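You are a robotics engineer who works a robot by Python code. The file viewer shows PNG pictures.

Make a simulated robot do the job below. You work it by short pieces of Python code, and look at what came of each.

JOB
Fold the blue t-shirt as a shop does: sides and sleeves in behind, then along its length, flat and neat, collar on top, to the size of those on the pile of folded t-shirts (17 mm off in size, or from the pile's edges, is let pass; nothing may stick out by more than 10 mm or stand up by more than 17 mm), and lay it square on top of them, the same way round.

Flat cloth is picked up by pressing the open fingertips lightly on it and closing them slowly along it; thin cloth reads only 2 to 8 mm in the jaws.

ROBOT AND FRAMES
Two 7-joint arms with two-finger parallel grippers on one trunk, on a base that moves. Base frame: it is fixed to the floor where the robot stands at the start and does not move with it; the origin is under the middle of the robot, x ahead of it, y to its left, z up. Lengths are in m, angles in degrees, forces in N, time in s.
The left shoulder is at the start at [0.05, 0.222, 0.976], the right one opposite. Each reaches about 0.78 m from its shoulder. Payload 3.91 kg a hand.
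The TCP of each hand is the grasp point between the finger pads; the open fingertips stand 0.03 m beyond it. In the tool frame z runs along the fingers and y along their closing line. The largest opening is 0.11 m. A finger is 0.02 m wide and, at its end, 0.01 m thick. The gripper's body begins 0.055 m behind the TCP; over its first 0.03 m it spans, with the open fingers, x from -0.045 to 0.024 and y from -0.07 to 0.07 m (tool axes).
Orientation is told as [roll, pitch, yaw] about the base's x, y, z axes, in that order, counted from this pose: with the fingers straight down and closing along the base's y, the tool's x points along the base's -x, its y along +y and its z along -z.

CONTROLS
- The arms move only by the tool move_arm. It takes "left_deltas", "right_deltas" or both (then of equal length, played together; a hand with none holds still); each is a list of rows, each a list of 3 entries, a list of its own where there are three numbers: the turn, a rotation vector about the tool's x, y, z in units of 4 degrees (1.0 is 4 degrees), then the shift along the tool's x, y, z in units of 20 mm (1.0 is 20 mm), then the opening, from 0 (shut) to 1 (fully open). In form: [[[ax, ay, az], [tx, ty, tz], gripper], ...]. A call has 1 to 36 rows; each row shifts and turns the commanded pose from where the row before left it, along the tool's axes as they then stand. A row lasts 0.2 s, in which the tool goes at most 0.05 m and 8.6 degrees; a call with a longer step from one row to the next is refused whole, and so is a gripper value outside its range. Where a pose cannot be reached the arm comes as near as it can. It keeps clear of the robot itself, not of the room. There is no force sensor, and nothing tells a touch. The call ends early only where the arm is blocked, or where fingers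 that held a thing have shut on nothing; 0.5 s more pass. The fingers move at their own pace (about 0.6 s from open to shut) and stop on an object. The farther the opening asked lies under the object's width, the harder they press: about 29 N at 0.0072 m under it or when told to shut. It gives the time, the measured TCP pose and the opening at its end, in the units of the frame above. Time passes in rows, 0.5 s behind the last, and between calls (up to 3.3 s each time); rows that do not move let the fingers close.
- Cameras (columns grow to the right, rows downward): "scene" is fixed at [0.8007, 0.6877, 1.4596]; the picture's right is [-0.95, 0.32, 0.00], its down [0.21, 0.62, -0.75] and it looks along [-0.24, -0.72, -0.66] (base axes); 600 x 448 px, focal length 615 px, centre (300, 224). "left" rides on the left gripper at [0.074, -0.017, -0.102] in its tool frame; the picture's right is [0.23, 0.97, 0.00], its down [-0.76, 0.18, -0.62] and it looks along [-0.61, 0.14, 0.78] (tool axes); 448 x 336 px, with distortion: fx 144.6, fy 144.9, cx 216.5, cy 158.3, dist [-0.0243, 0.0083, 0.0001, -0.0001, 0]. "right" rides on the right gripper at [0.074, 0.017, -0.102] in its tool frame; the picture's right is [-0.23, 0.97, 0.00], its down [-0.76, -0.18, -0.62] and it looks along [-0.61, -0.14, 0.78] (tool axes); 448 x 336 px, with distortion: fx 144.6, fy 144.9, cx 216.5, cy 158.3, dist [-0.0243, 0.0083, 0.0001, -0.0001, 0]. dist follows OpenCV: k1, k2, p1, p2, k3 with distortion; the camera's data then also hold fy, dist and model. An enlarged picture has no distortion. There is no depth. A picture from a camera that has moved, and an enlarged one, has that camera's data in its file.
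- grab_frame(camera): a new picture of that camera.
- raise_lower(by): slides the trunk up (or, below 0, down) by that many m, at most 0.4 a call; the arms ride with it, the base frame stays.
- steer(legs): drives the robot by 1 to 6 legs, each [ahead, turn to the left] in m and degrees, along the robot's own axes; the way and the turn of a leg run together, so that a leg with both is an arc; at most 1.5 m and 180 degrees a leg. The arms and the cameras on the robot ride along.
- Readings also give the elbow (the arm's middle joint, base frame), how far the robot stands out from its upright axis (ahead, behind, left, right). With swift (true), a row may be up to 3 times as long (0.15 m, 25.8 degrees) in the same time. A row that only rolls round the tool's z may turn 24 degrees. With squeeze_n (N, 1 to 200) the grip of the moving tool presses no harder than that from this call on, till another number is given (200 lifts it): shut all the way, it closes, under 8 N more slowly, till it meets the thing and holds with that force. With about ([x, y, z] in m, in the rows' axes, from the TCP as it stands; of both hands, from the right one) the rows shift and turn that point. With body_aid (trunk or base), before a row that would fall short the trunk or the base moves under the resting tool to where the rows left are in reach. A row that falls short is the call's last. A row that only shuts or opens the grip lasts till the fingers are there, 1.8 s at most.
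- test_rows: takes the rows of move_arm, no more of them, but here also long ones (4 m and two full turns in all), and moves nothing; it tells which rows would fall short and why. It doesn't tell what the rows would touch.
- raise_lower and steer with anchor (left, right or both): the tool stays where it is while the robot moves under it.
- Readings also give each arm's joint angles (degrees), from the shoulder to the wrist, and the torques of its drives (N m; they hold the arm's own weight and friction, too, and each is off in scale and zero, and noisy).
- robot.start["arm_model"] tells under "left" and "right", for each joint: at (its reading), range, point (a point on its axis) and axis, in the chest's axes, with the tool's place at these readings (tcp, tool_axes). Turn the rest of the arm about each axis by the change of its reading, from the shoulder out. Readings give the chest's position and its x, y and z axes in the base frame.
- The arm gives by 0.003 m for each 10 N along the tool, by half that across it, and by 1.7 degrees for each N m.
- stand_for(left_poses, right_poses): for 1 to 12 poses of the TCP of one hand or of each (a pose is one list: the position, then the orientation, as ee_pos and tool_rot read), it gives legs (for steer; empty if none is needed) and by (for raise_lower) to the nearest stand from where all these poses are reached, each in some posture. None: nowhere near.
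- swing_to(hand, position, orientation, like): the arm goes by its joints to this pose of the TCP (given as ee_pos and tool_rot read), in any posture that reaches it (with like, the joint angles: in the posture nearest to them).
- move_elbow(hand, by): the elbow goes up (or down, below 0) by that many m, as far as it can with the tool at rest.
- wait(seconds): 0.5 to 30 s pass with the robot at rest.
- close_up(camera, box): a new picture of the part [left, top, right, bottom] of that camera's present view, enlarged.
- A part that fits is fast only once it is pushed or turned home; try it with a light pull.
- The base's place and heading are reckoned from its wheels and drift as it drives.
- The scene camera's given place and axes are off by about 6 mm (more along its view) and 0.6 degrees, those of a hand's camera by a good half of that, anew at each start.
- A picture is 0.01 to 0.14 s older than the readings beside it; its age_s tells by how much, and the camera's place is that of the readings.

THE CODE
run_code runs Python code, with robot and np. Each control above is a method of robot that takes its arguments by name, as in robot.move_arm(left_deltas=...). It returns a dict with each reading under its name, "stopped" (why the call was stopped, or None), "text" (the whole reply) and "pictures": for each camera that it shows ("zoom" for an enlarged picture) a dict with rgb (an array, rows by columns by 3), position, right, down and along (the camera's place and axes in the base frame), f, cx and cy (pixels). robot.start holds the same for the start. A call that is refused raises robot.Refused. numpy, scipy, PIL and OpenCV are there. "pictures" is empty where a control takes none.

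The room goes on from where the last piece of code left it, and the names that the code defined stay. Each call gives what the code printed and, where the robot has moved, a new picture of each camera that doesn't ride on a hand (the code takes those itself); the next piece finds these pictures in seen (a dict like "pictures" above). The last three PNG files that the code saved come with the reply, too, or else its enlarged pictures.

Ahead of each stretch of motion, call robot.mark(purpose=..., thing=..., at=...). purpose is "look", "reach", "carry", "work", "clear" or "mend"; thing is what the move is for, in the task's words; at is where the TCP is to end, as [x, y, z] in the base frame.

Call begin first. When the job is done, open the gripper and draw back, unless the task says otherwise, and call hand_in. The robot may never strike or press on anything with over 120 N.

Request:
begin()

```text
The code runs in /workdir/runs/start0.
clock: 0.0
left_ee_pos: [0.4027, 0.2945, 1.0316]
left_tool_rot: [0.0, 0.0, -0.1]
left_finger_gap: 0.1099
left_joint angles: [151.5, 48.7, -128.7, 92.1, -53.3, 101.3, -146.6]
left_joint torques: [12.47, -4.85, 5.93, -2.36, 0.2, -0.03, 0.04]
left_elbow: [0.16, 0.436, 1.153]
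right_ee_pos: [0.398, -0.0679, 1.0614]
right_tool_rot: [0.1, 0.0, -0.1]
right_finger_gap: 0.1099
right_joint angles: [142.2, 18.5, -110.6, 81.6, -41.8, 97.3, -122.9]
right_joint torques: [12.5, 1.0, 4.18, -2.65, -0.03, 0.0, -0.02]
right_elbow: [0.232, -0.299, 1.2]
trunk travel left (down, up): [-0.218, 0.264]
robot x, y, heading: [0.0009, 0.0014, 0.1]
stands out: [0.45, 0.29, 0.51, 0.37]
chest position: [0.0, -0.0, 0.9765]
chest axes: [[1.0, 0.0, 0.0], [0.0, 1.0, 0.0], [0.0, 0.0, 1.0]]
at 0 s; pictures: scene
```

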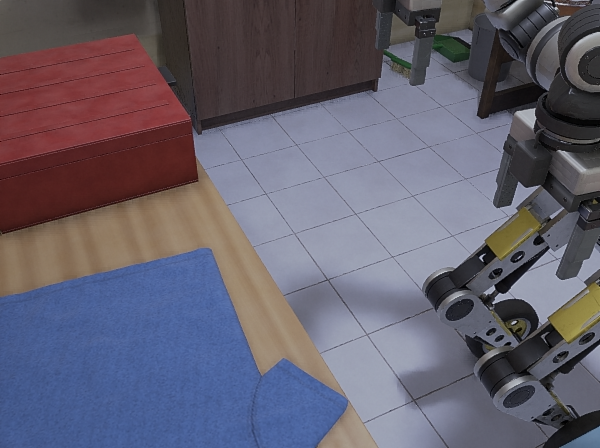

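```python
import json
from PIL import Image
print(robot.start.keys())
for k,v in robot.start.items():
    if k not in('pictures','text'): print(k,v)
for c in ['left','right','scene']:
    r=robot.grab_frame(camera=c)
    p=r['pictures'][c]
    print({k:v for k,v in p.items() if k!='rgb'})
    im=Image.fromarray(p['rgb']); im=im.resize((im.width*2,im.height*2),Image.LANCZOS); im.save(f'{c}.png')
```

```text
dict_keys(['stopped', 'text', 'clock', 'left_ee_pos', 'left_tool_rot', 'left_finger_gap', 'left_joint angles', 'left_joint torques', 'left_elbow', 'right_ee_pos', 'right_tool_rot', 'right_finger_gap', 'right_joint angles', 'right_joint torques', 'right_elbow', 'trunk travel left (down, up)', 'robot x, y, heading', 'stands out', 'chest position', 'chest axes', 'pictures', 'arm_model'])
stopped None
clock 0.0
left_ee_pos [0.4027, 0.2945, 1.0316]
left_tool_rot [0.0, 0.0, -0.1]
left_finger_gap 0.1099
left_joint angles [151.5, 48.7, -128.7, 92.1, -53.3, 101.3, -146.6]
left_joint torques [12.47, -4.85, 5.93, -2.36, 0.2, -0.03, 0.04]
left_elbow [0.16, 0.436, 1.153]
right_ee_pos [0.398, -0.0679, 1.0614]
right_tool_rot [0.1, 0.0, -0.1]
right_finger_gap 0.1099
right_joint angles [142.2, 18.5, -110.6, 81.6, -41.8, 97.3, -122.9]
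right_joint torques [12.5, 1.0, 4.18, -2.65, -0.03, 0.0, -0.02]
right_elbow [0.232, -0.299, 1.2]
trunk travel left (down, up) [-0.218, 0.264]
robot x, y, heading [0.0009, 0.0014, 0.1]
stands out [0.45, 0.29, 0.51, 0.37]
chest position [0.0, -0.0, 0.9765]
chest axes [[1.0, 0.0, 0.0], [0.0, 1.0, 0.0], [0.0, 0.0, 1.0]]
arm_model {'left': {'at': [151.48, 48.75, -128.66, 92.05, -53.29, 101.33, -146.57], 'range': [[-66.0, 170.0], [-23.0, 147.0], [-147.0, 147.0], [2.0, 144.0], [-164.0, 164.0], [-115.0, 115.0], [-172.0, 172.0]], 'point': [[0.05, 0.1578, 0.0], [0.05, 0.2222, 0.0], [0.0781, 0.2894, 0.0517], [0.1603, 0.4357, 0.1768], [0.2425, 0.4004, 0.2066], [0.4026, 0.2944, 0.2451], [0.4026, 0.2944, 0.1901]], 'axis': [[0.0, -1.0, 0.0], [-0.8786, 0.0, 0.4775], [-0.3148, -0.7518, -0.5793], [0.4618, 0.4119, -0.7855], [-0.8174, 0.5414, -0.1966], [0.5521, 0.8338, 0.0008], [-0.0006, -0.0006, 1.0]], 'slides': [False, False, False, False, False, False, False], 'tcp': [0.4027, 0.2945, 0.0551], 'tool_axes': [[-1.0, 0.0014, -0.0006], [0.0014, 1.0, 0.0006], [0.0006, 0.0006, -1.0]]}, 'right': {'at': [142.16, 18.5, -110.59, 81.59, -41.84, 97.3, -122.93], 'range': [[-66.0, 170.0], [-23.0, 147.0], [-147.0, 147.0], [2.0, 144.0], [-164.0, 164.0], [-115.0, 115.0], [-172.0, 172.0]], 'point': [[0.05, -0.1578, 0.0], [0.05, -0.2222, 0.0], [0.1019, -0.2506, 0.0669], [0.2323, -0.2989, 0.2232], [0.2923, -0.2311, 0.2498], [0.398, -0.0682, 0.2749], [0.398, -0.0681, 0.2199]], 'axis': [[0.0, -1.0, 0.0], [0.7897, 0.0, -0.6135], [0.5818, -0.3173, 0.7489], [-0.6708, 0.3334, 0.6624], [0.54, 0.8318, 0.1282], [-0.8388, 0.5444, 0.0012], [-0.0004, 0.0016, -1.0]], 'slides': [False, False, False, False, False, False, False], 'tcp': [0.398, -0.0679, 0.0849], 'tool_axes': [[-1.0, 0.001, 0.0004], [0.001, 1.0, 0.0016], [-0.0004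, 0.0016, -1.0]]}}
{'position': array([0.3292, 0.2776, 1.1333]), 'right': array([-2.248e-01,  9.744e-01,  2.000e-04]), 'down': array([0.7615, 0.1755, 0.6239]), 'along': array([ 0.6079,  0.1404, -0.7815]), 'f': 144.6, 'cx': 216.5, 'cy': 158.3, 'fy': 144.9, 'dist': array([-0.0243,  0.0083,  0.0001, -0.0001,  0.    ]), 'model': 'radial', 'age_s': 0.021}
{'position': array([ 0.3238, -0.052 ,  1.1627]), 'right': array([0.2291, 0.9734, 0.0014]), 'down': array([ 0.7612, -0.1801,  0.623 ]), 'along': array([ 0.6068, -0.1417, -0.7821]), 'f': 144.6, 'cx': 216.5, 'cy': 158.3, 'fy': 144.9, 'dist': array([-0.0243,  0.0083,  0.0001, -0.0001,  0.    ]), 'model': 'radial', 'age_s': 0.043}
{'position': array([0.8007, 0.6877, 1.4596]), 'right': array([-0.9483,  0.3173,  0.    ]), 'down': array([ 0.2082,  0.6224, -0.7545]), 'along': array([-0.2394, -0.7155, -0.6563]), 'f': 615.4, 'cx': 300.0, 'cy': 224.0, 'age_s': 0.041}
at 0 s; pictures: left.png, right.png, scene.png
```

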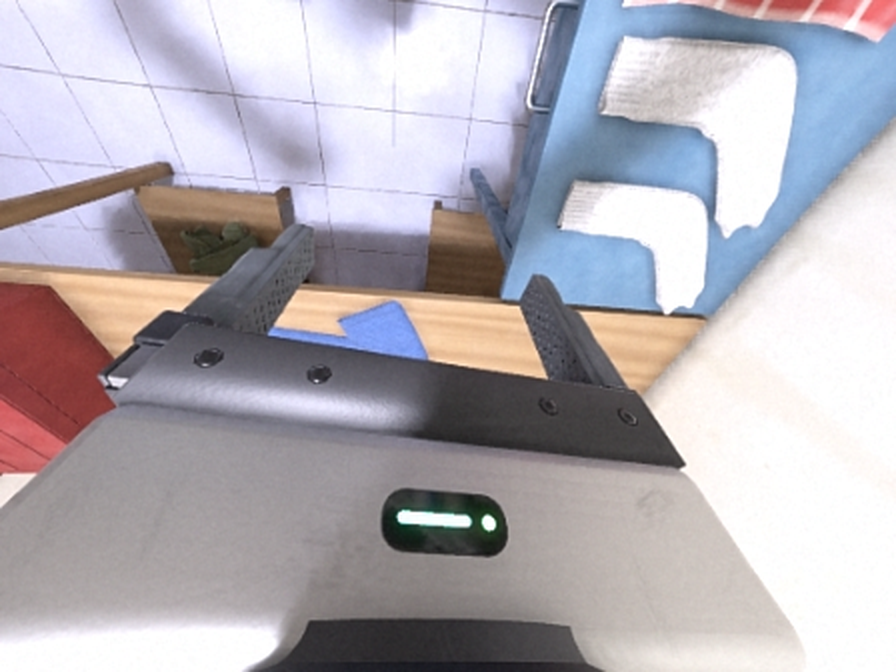

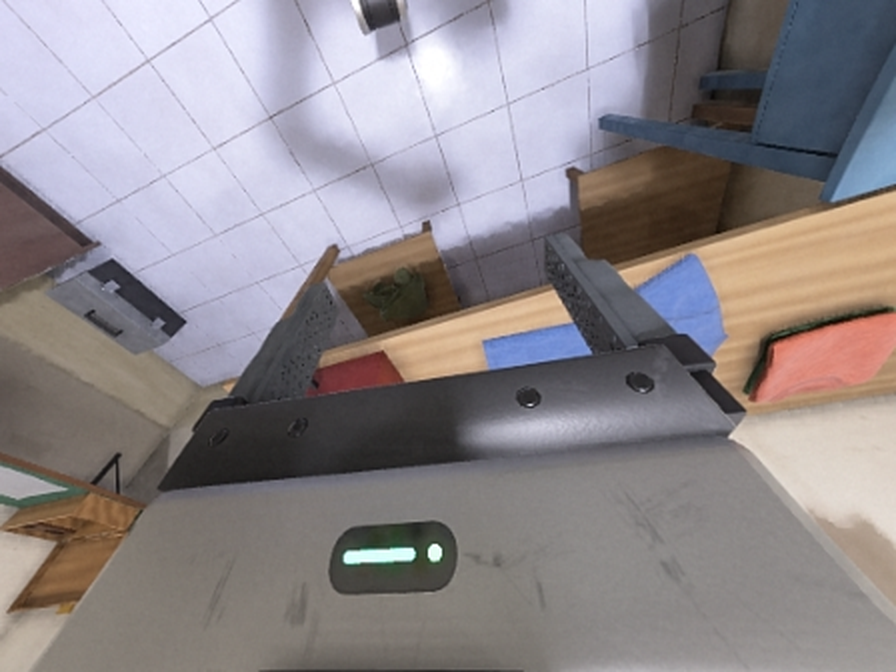

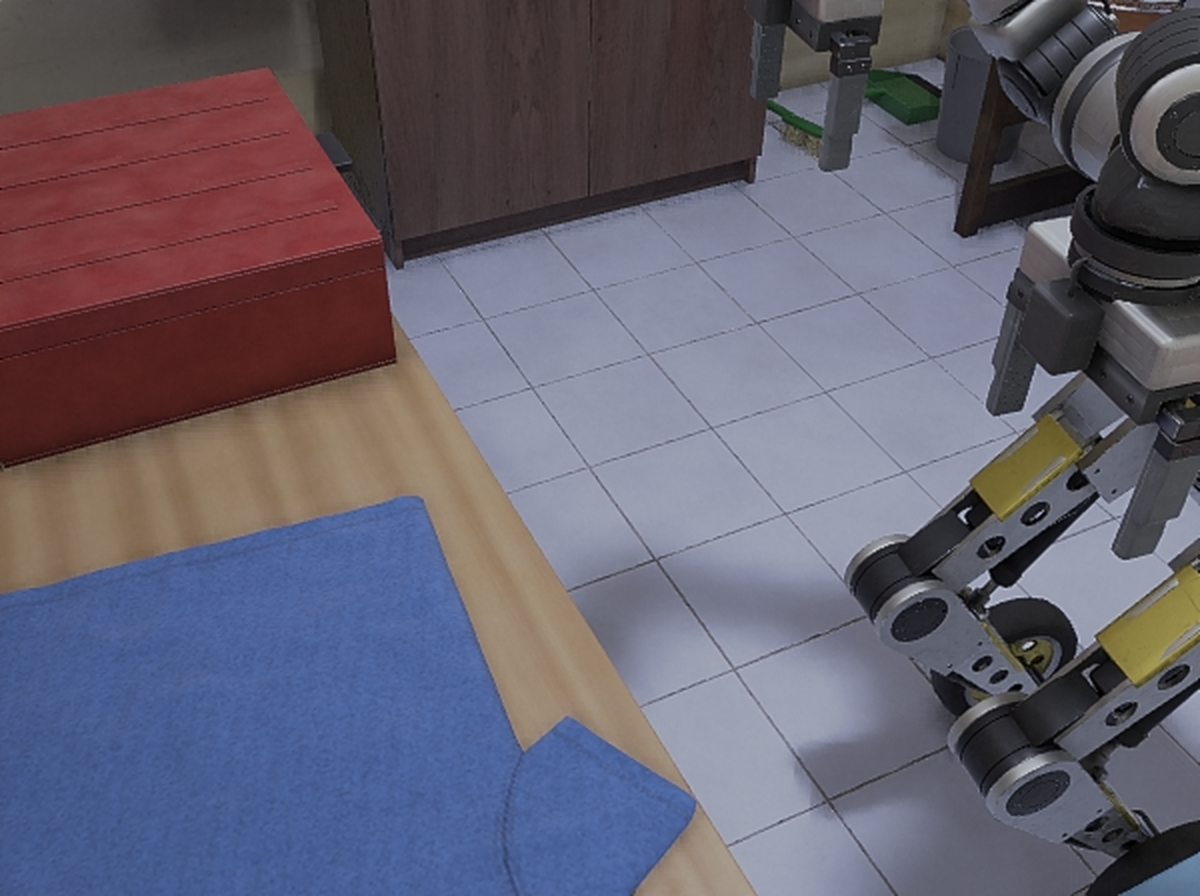

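```python
import cv2
from scipy.spatial.transform import Rotation as Rot
np.set_printoptions(precision=4,suppress=True,linewidth=160)
def Kd(p):
    K=np.array([[p['f'],0,p['cx']],[0,p.get('fy',p['f']),p['cy']],[0,0,1.]])
    d=np.array(p['dist'],float) if p.get('dist') is not None else np.zeros(5)
    return K,d
def Rc(p): return np.array([p['right'],p['down'],p['along']],float)
def ray(p,u,v):
    K,d=Kd(p)
    n=cv2.undistortPointsIter(np.array([[[u,v]]],float),K,d,None,None,(3,100,1e-9))[0,0]
    r=Rc(p).T@np.array([n[0],n[1],1.]); return np.array(p['position'],float),r/np.linalg.norm(r)
def onz(p,u,v,z):
    o,r=ray(p,u,v); return o+r*(z-o[2])/r[2]
def proj(p,X):
    X=np.atleast_2d(np.array(X,float)); K,d=Kd(p)
    c=(X-np.array(p['position']))@Rc(p).T
    x=c[:,0]/c[:,2]; y=c[:,1]/c[:,2]; r2=x*x+y*y
    f=1+d[0]*r2+d[1]*r2**2+d[4]*r2**3
    xd=x*f+2*d[2]*x*y+d[3]*(r2+2*x*x); yd=y*f+d[2]*(r2+2*y*y)+2*d[3]*x*y
    uv=np.stack([K[0,0]*xd+K[0,2],K[1,1]*yd+K[1,2]],1); uv[c[:,2]<=0.01]=-1e4
    return uv
def tri(obs):
    A=np.zeros((3,3));b=np.zeros(3);rs=[]
    for p,u,v in obs:
        o,r=ray(p,u,v); M=np.eye(3)-np.outer(r,r); A+=M;b+=M@o; rs.append((o,M))
    X=np.linalg.solve(A,b); return X,[round(float(np.linalg.norm(M@(X-o))),4) for o,M in rs]
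def topview(p,z,xr,yr,res=0.001,grid=0.05):
    # picture: up=+x, left=+y
    xs=np.arange(xr[1],xr[0],-res); ys=np.arange(yr[1],yr[0],-res)
    X,Y=np.meshgrid(xs,ys,indexing='ij')
    uv=proj(p,np.stack([X.ravel(),Y.ravel(),np.full(X.size,z)],1)).astype(np.float32)
    im=cv2.remap(p['rgb'],uv[:,0].reshape(X.shape),uv[:,1].reshape(X.shape),cv2.INTER_CUBIC)
    im=np.ascontiguousarray(im)
    if grid: im=addgrid(im,xr,yr,res,grid)
    return im
def addgrid(im,xr,yr,res,grid):
    ov=im.copy()
    for x in np.arange(np.ceil(xr[0]/grid)*grid,xr[1],grid):
        r=int(round((xr[1]-x)/res)); cv2.line(ov,(0,r),(im.shape[1],r),(255,255,0),1)
    for y in np.arange(np.ceil(yr[0]/grid)*grid,yr[1],grid):
        c=int(round((yr[1]-y)/res)); cv2.line(ov,(c,0),(c,im.shape[0]),(255,255,0),1)
    im=cv2.addWeighted(im,0.75,ov,0.25,0)
    for x in np.arange(np.ceil(xr[0]/grid)*grid,xr[1],grid):
        r=int(round((xr[1]-x)/res)); cv2.putText(im,f'{x:.2f}',(2,r-2),0,0.4,(255,255,0),1)
    for y in np.arange(np.ceil(yr[0]/grid)*grid,yr[1],grid):
        c=int(round((yr[1]-y)/res)); cv2.putText(im,f'{y:.2f}',(c+1,12),0,0.35,(255,255,0),1)
    return im
def save(im,n,s=1):
    im=Image.fromarray(im)
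    if s!=1: im=im.resize((int(im.width*s),int(im.height*s)),Image.LANCZOS)
    im.save(n)
def grab(c): return robot.grab_frame(camera=c)['pictures'][c]
def zoom(c,box): return robot.close_up(camera=c,box=box)['pictures']['zoom']
P0={c:grab(c) for c in ['left','right','scene']}
S,L,R=P0['scene'],P0['left'],P0['right']
print(tri([(S,210,248),(R,242,170.5)]))
print(tri([(S,283.5,358),(L,169,160)]))
print(tri([(S,348,401),(L,198.5,150.5),(R,347,127)]))
Z1=zoom('right',[300,110,448,221]); print({k:v for k,v in Z1.items() if k!='rgb'},Z1['rgb'].shape)
Z2=zoom('left',[120,120,240,210])
save(Z1['rgb'],'z1.png',2);save(Z2['rgb'],'z2.png',2)
```

```text
(array([ 0.7065, -0.0459,  0.7741]), [0.0032, 0.0032])
(array([0.6579, 0.1918, 0.7661]), [0.0013, 0.0013])
(array([0.5991, 0.2832, 0.7694]), [0.0012, 0.0037, 0.0032])
{'position': array([ 0.3238, -0.052 ,  1.1627]), 'right': array([0.2291, 0.9734, 0.0014]), 'down': array([ 0.7612, -0.1801,  0.623 ]), 'along': array([ 0.6068, -0.1417, -0.7821]), 'f': 426.6, 'cx': -244.3, 'cy': 144.7, 'age_s': 0.043} (333, 448, 3)
at 0 s; pictures: z1.png, z2.png
```

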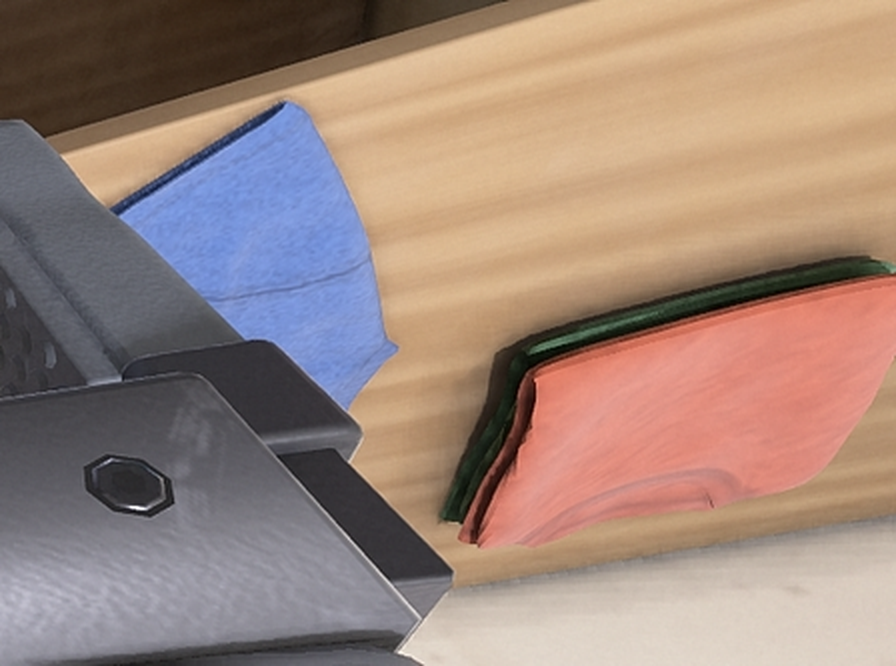

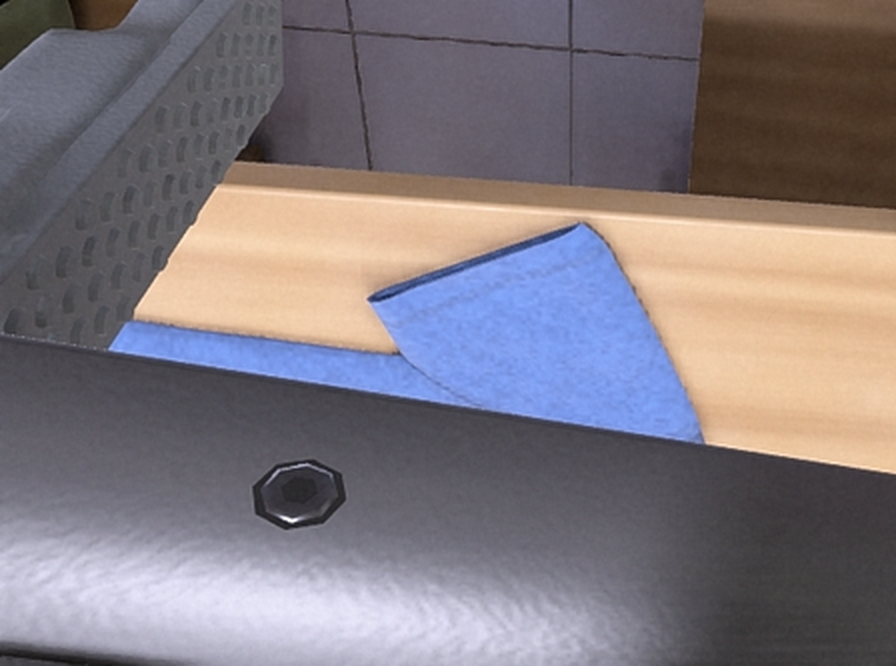

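```python
ZT=0.765
xr=(0.0,1.4);yr=(-0.5,1.1)
for c in ['scene','left','right']:
    save(topview(P0[c],ZT,xr,yr,res=0.0016,grid=0.1),f't_{c}.png')
```

```text
at 0 s; pictures: t_scene.png, t_left.png, t_right.png
```

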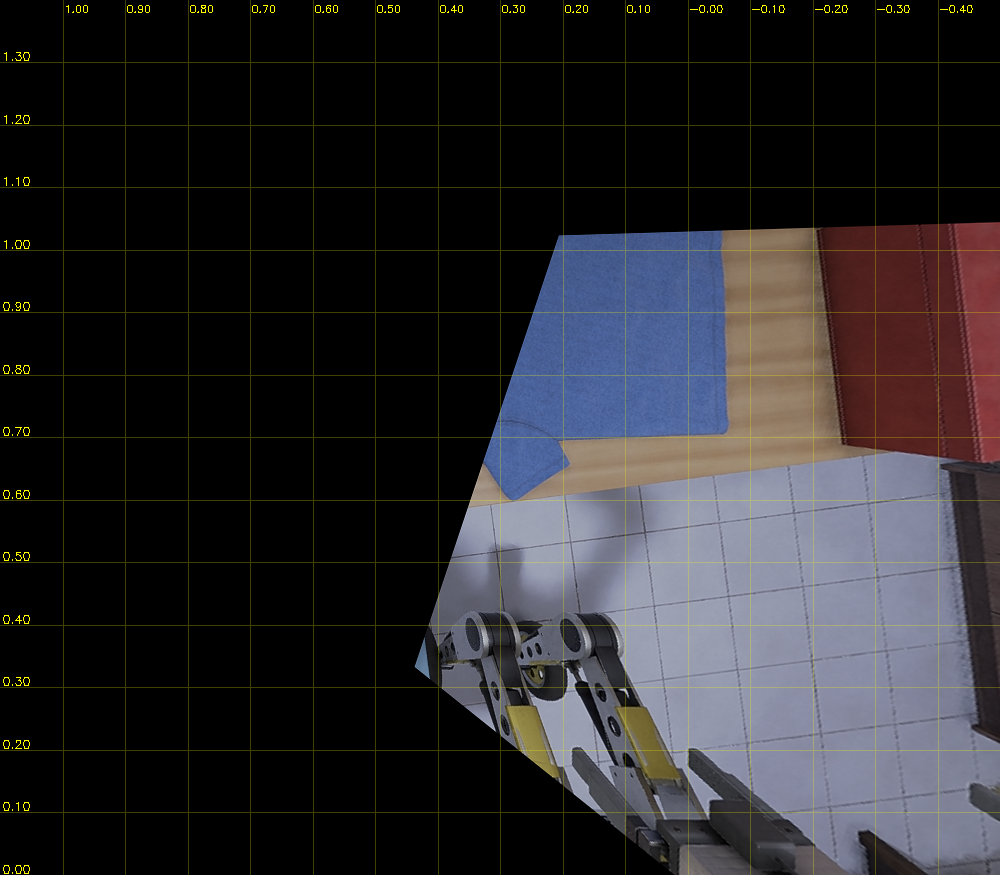

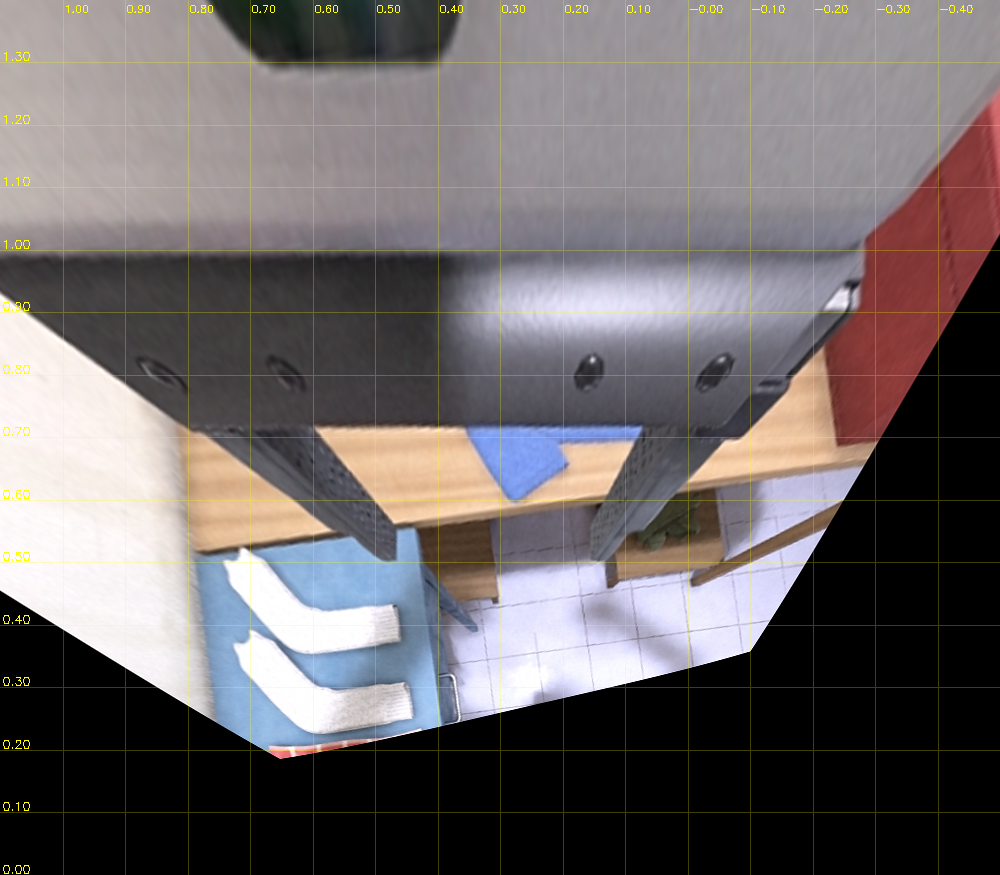

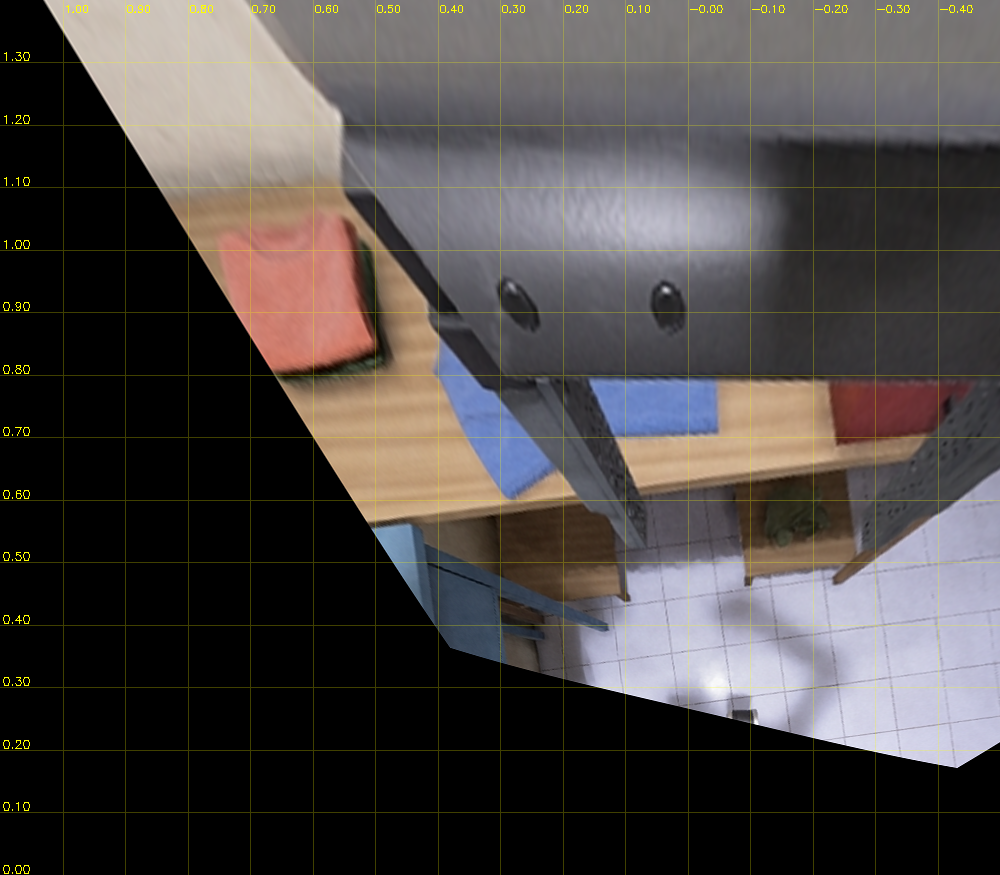

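```python
Z3=zoom('scene',[400,180,600,448]); save(Z3['rgb'],'z3.png',2)
Z4=zoom('right',[140,0,380,180]); save(Z4['rgb'],'z4.png',2)
Z5=zoom('left',[40,0,300,170]); save(Z5['rgb'],'z5.png',2)
for t in [0.02,0.03,0.04]:
    best=None
    for z in np.arange(0.1,0.7,0.002):
        a=onz(S,460,310,z);b=onz(S,518,395,z)
        e=abs((a[1]+b[1])/2-t)
        if best is None or e<best[0]: best=(e,a,b)
    print(t,best)
print('knee front',tri([(S,428,285),(R,190,15)]))
print('table edge',onz(S,197,160,ZT),onz(S,378,447,ZT),onz(L,150,146,ZT),onz(L,352,158,ZT),onz(R,440,99,ZT))
print('feet',tri([(L,142,94),(R,213,111)]),tri([(L,219,101),(R,286,85)]),tri([(L,237,85),(R,301,60)]),tri([(L,84,84),(R,167,124)]))
print('side table',tri([(L,251,149),(R,417,100)]))
```

```text
0.02 (np.float64(0.000486457087033227), array([ 0.1412, -0.1005,  0.36  ]), array([0.1436, 0.1415, 0.36  ]))
0.03 (np.float64(0.0001949116947154994), array([ 0.1508, -0.089 ,  0.376 ]), array([0.1532, 0.1494, 0.376 ]))
0.04 (np.float64(9.663369760212065e-05), array([ 0.1604, -0.0776,  0.392 ]), array([0.1627, 0.1574, 0.392 ]))
knee front (array([ 0.2233, -0.125 ,  0.4478]), [0.0019, 0.0019])
table edge [ 0.6777 -0.314   0.765 ] [0.5884 0.3517 0.765 ] [0.6146 0.1343 0.765 ] [0.5138 0.7799 0.765 ] [0.5729 0.5036 0.765 ]
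feet (array([ 0.7155, -0.1704,  0.0653]), [0.0002, 0.0002]) (array([0.6461, 0.3683, 0.0691]), [0.0047, 0.0047]) (array([0.5213, 0.4665, 0.041 ]), [0.005, 0.005]) (array([ 0.7486, -0.5814,  0.0261]), [0.0007, 0.0007])
side table (array([0.5541, 0.4373, 0.7724]), [0.0025, 0.0025])
at 0 s; pictures: z3.png, z4.png, z5.png
```

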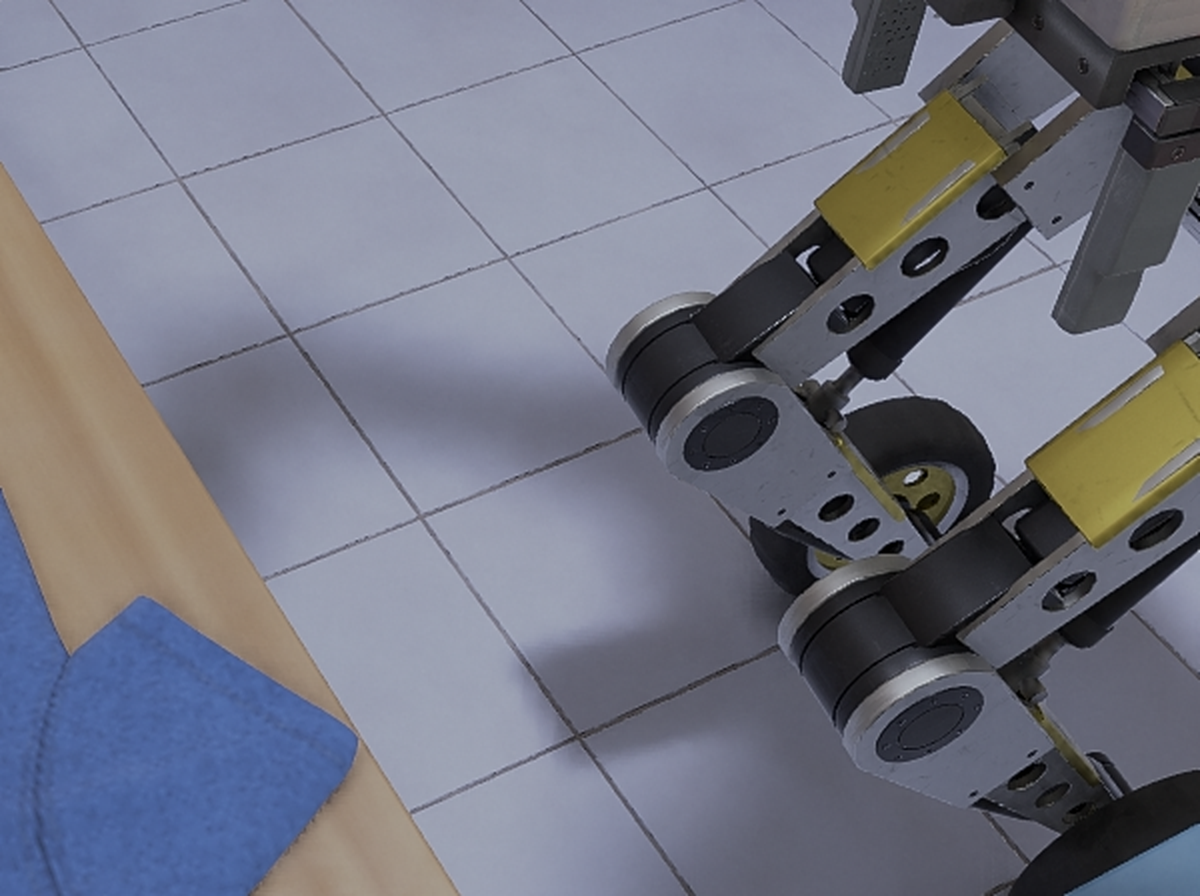

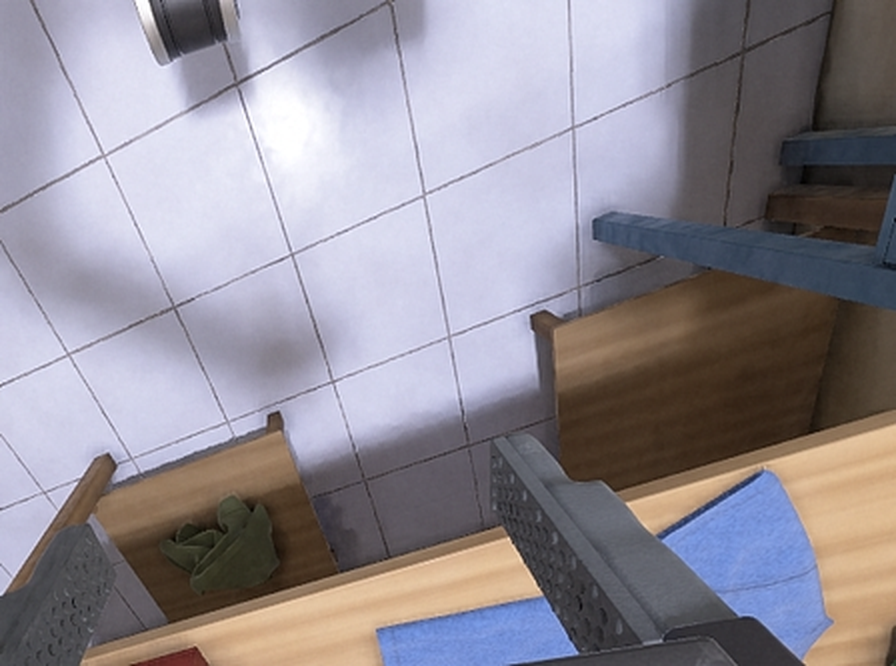

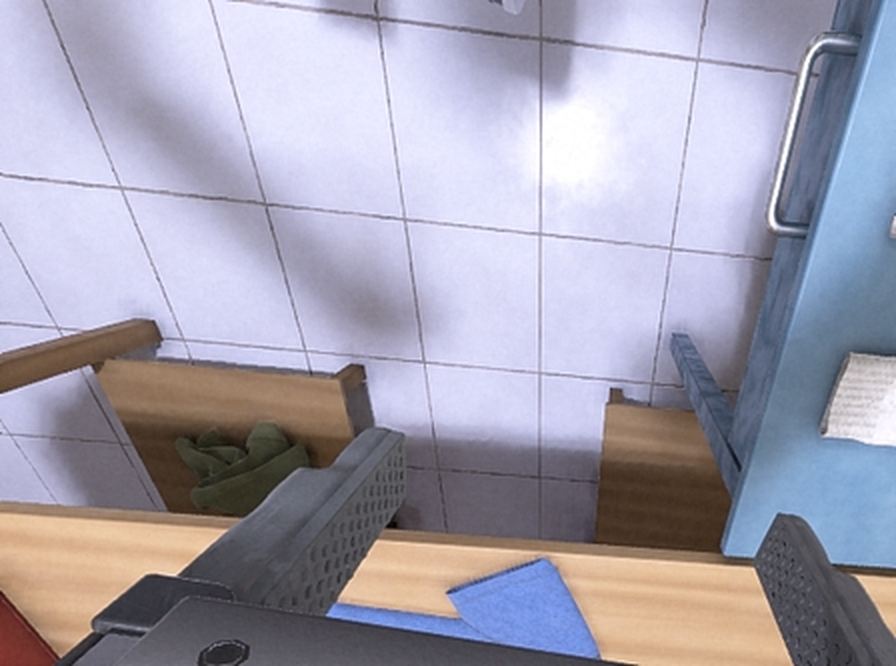

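```python
robot.mark(purpose="reach",thing="blue t-shirt",at=[0.69,0.42,1.03])
r=robot.steer(legs=[[0.13,21],[0.20,-13]])
print(r['text'])
P1={c:grab(c) for c in ['left','right']}
save(P1['left']['rgb'],'l.png',2);save(P1['right']['rgb'],'r.png',2)
```

```text
clock: 3.0
left_ee_pos: [0.6813, 0.4226, 1.0317]
left_tool_rot: [0.0, 0.0, 7.9]
left_finger_gap: 0.1099
left_joint angles: [151.4, 48.8, -128.5, 92.1, -53.3, 101.4, -146.5]
left_joint torques: [13.16, -4.39, 6.0, -2.12, 0.16, 0.02, 0.03]
left_elbow: [0.422, 0.529, 1.153]
right_ee_pos: [0.7272, 0.063, 1.0615]
right_tool_rot: [0.1, 0.0, 7.9]
right_finger_gap: 0.1099
right_joint angles: [142.1, 18.5, -110.5, 81.5, -41.9, 97.4, -122.9]
right_joint torques: [12.72, 1.03, 4.13, -2.57, -0.04, -0.02, -0.02]
right_elbow: [0.596, -0.189, 1.2]
trunk travel left (down, up): [-0.218, 0.264]
robot x, y, heading: [0.3245, 0.0742, 8.2]
stands out: [0.45, 0.29, 0.51, 0.37]
chest position: [0.3236, 0.0748, 0.9764]
chest axes: [[0.9903, 0.1392, 0.0001], [-0.1392, 0.9903, -0.0001], [-0.0001, 0.0001, 1.0]]
at 3 s; pictures: scene, l.png, r.png
```

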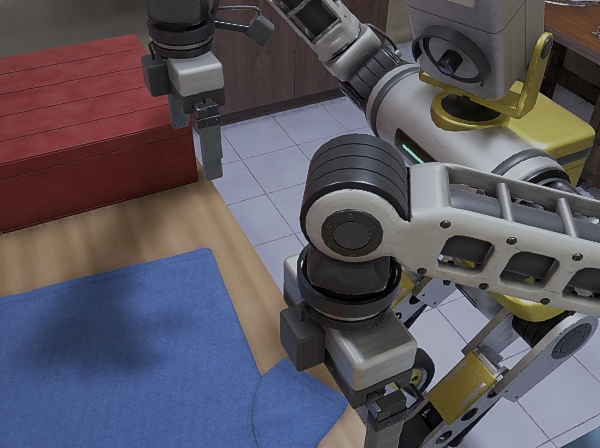

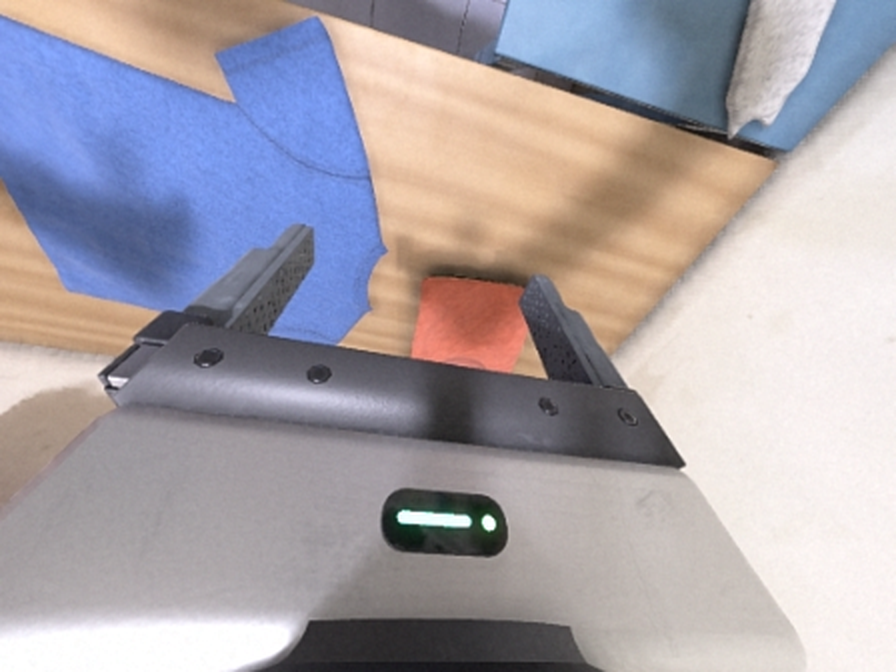

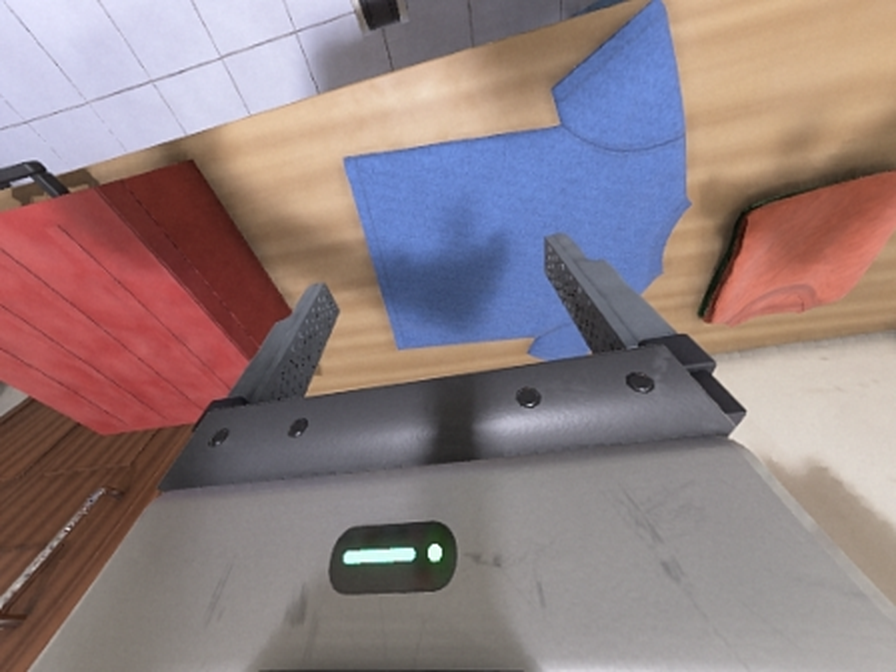

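```python
ZA=zoom('right',[160,0,370,190]);ZB=zoom('left',[0,0,230,180]);ZC=zoom('right',[335,75,448,175]);ZD=zoom('left',[190,120,290,195])
save(topview(ZA,ZT,(0.55,1.2),(-0.15,0.5),res=0.0007),'a.png')
save(ZC['rgb'],'c.png',2);save(ZD['rgb'],'d.png',2)
print(ZC['rgb'].shape,ZD['rgb'].shape)
```

```text
(333, 448, 3) (333, 448, 3)
at 3 s; pictures: a.png, c.png, d.png
```

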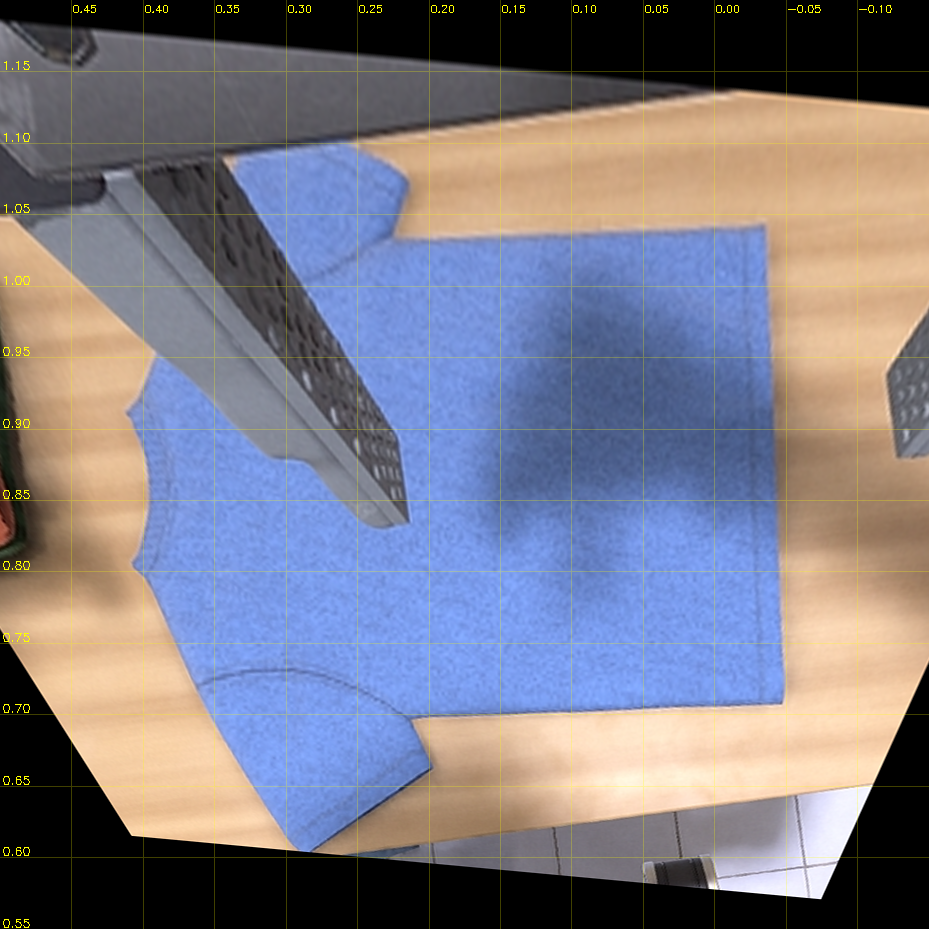

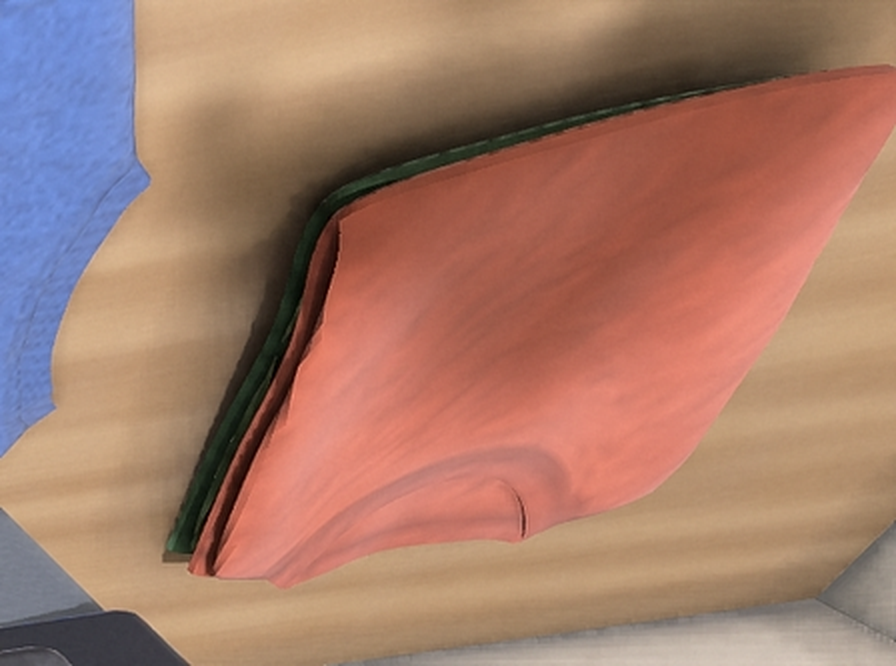

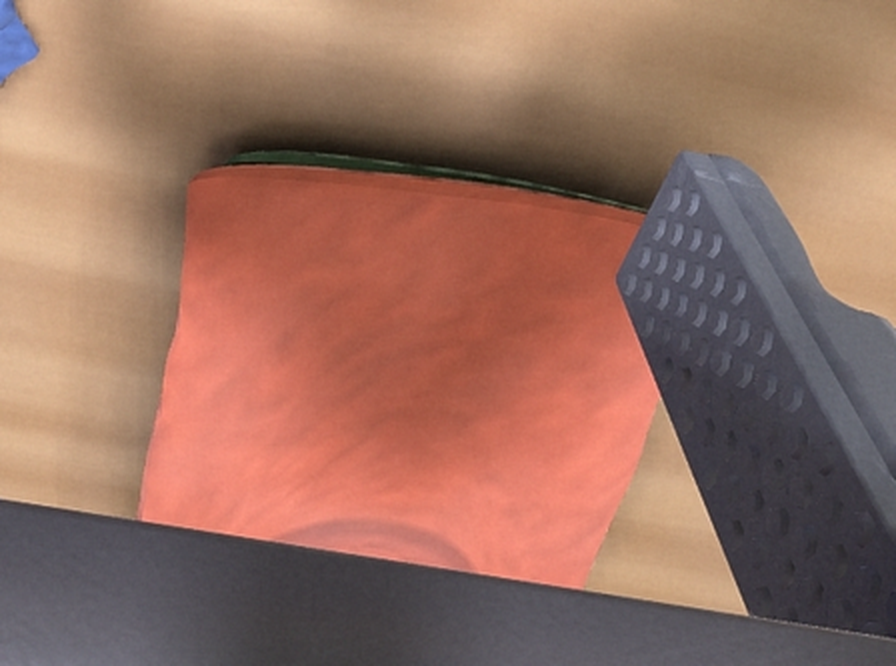

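```python
print('near-right top',tri([(Z1,537/2,372/2),(ZC,341/2,220/2),(ZD,189/2,183/2)]))
print('far-right top',tri([(Z1,478/2,545/2),(ZC,214/2,575/2)]))
print('neck right',tri([(Z1,527/2,546/2),(ZC,285/2,587/2)]))
print('neck left',tri([(Z1,711/2,508/2),(ZC,523/2,540/2)]))
print('far-left',tri([(Z1,812/2,481/2),(ZC,652/2,491/2)]))
print('green far-right',tri([(Z1,442/2,520/2),(ZC,165/2,560/2)]))
print('blue neck near',tri([(Z1,398/2,348/2),(ZC,150/2,181/2),(ZD,39/2,50/2)]))
ims=[topview(p,0.795,(0.72,1.08),(0.4,0.8),res=0.0006) for p in (Z1,ZC,ZD)]
save(np.hstack(ims[:2]),'a.png');save(ims[2],'b.png')
save(topview(ZB,ZT,(0.55,1.2),(-0.15,0.5),res=0.0007),'c.png')
```

```text
near-right top (array([0.8099, 0.4576, 0.799 ]), [0.0032, 0.0038, 0.0023])
far-right top (array([0.9995, 0.5071, 0.7956]), [0.0009, 0.0009])
neck right (array([1.011 , 0.5454, 0.7953]), [0.0006, 0.0006])
neck left (array([0.9919, 0.6495, 0.7936]), [0.0005, 0.0005])
far-left (array([0.9626, 0.6841, 0.7985]), [0.002, 0.002])
green far-right (array([1.0172, 0.5152, 0.7625]), [0.0015, 0.0015])
blue neck near (array([0.7995, 0.4019, 0.7715]), [0.0006, 0.003, 0.0029])
at 3 s; pictures: a.png, b.png, c.png
```

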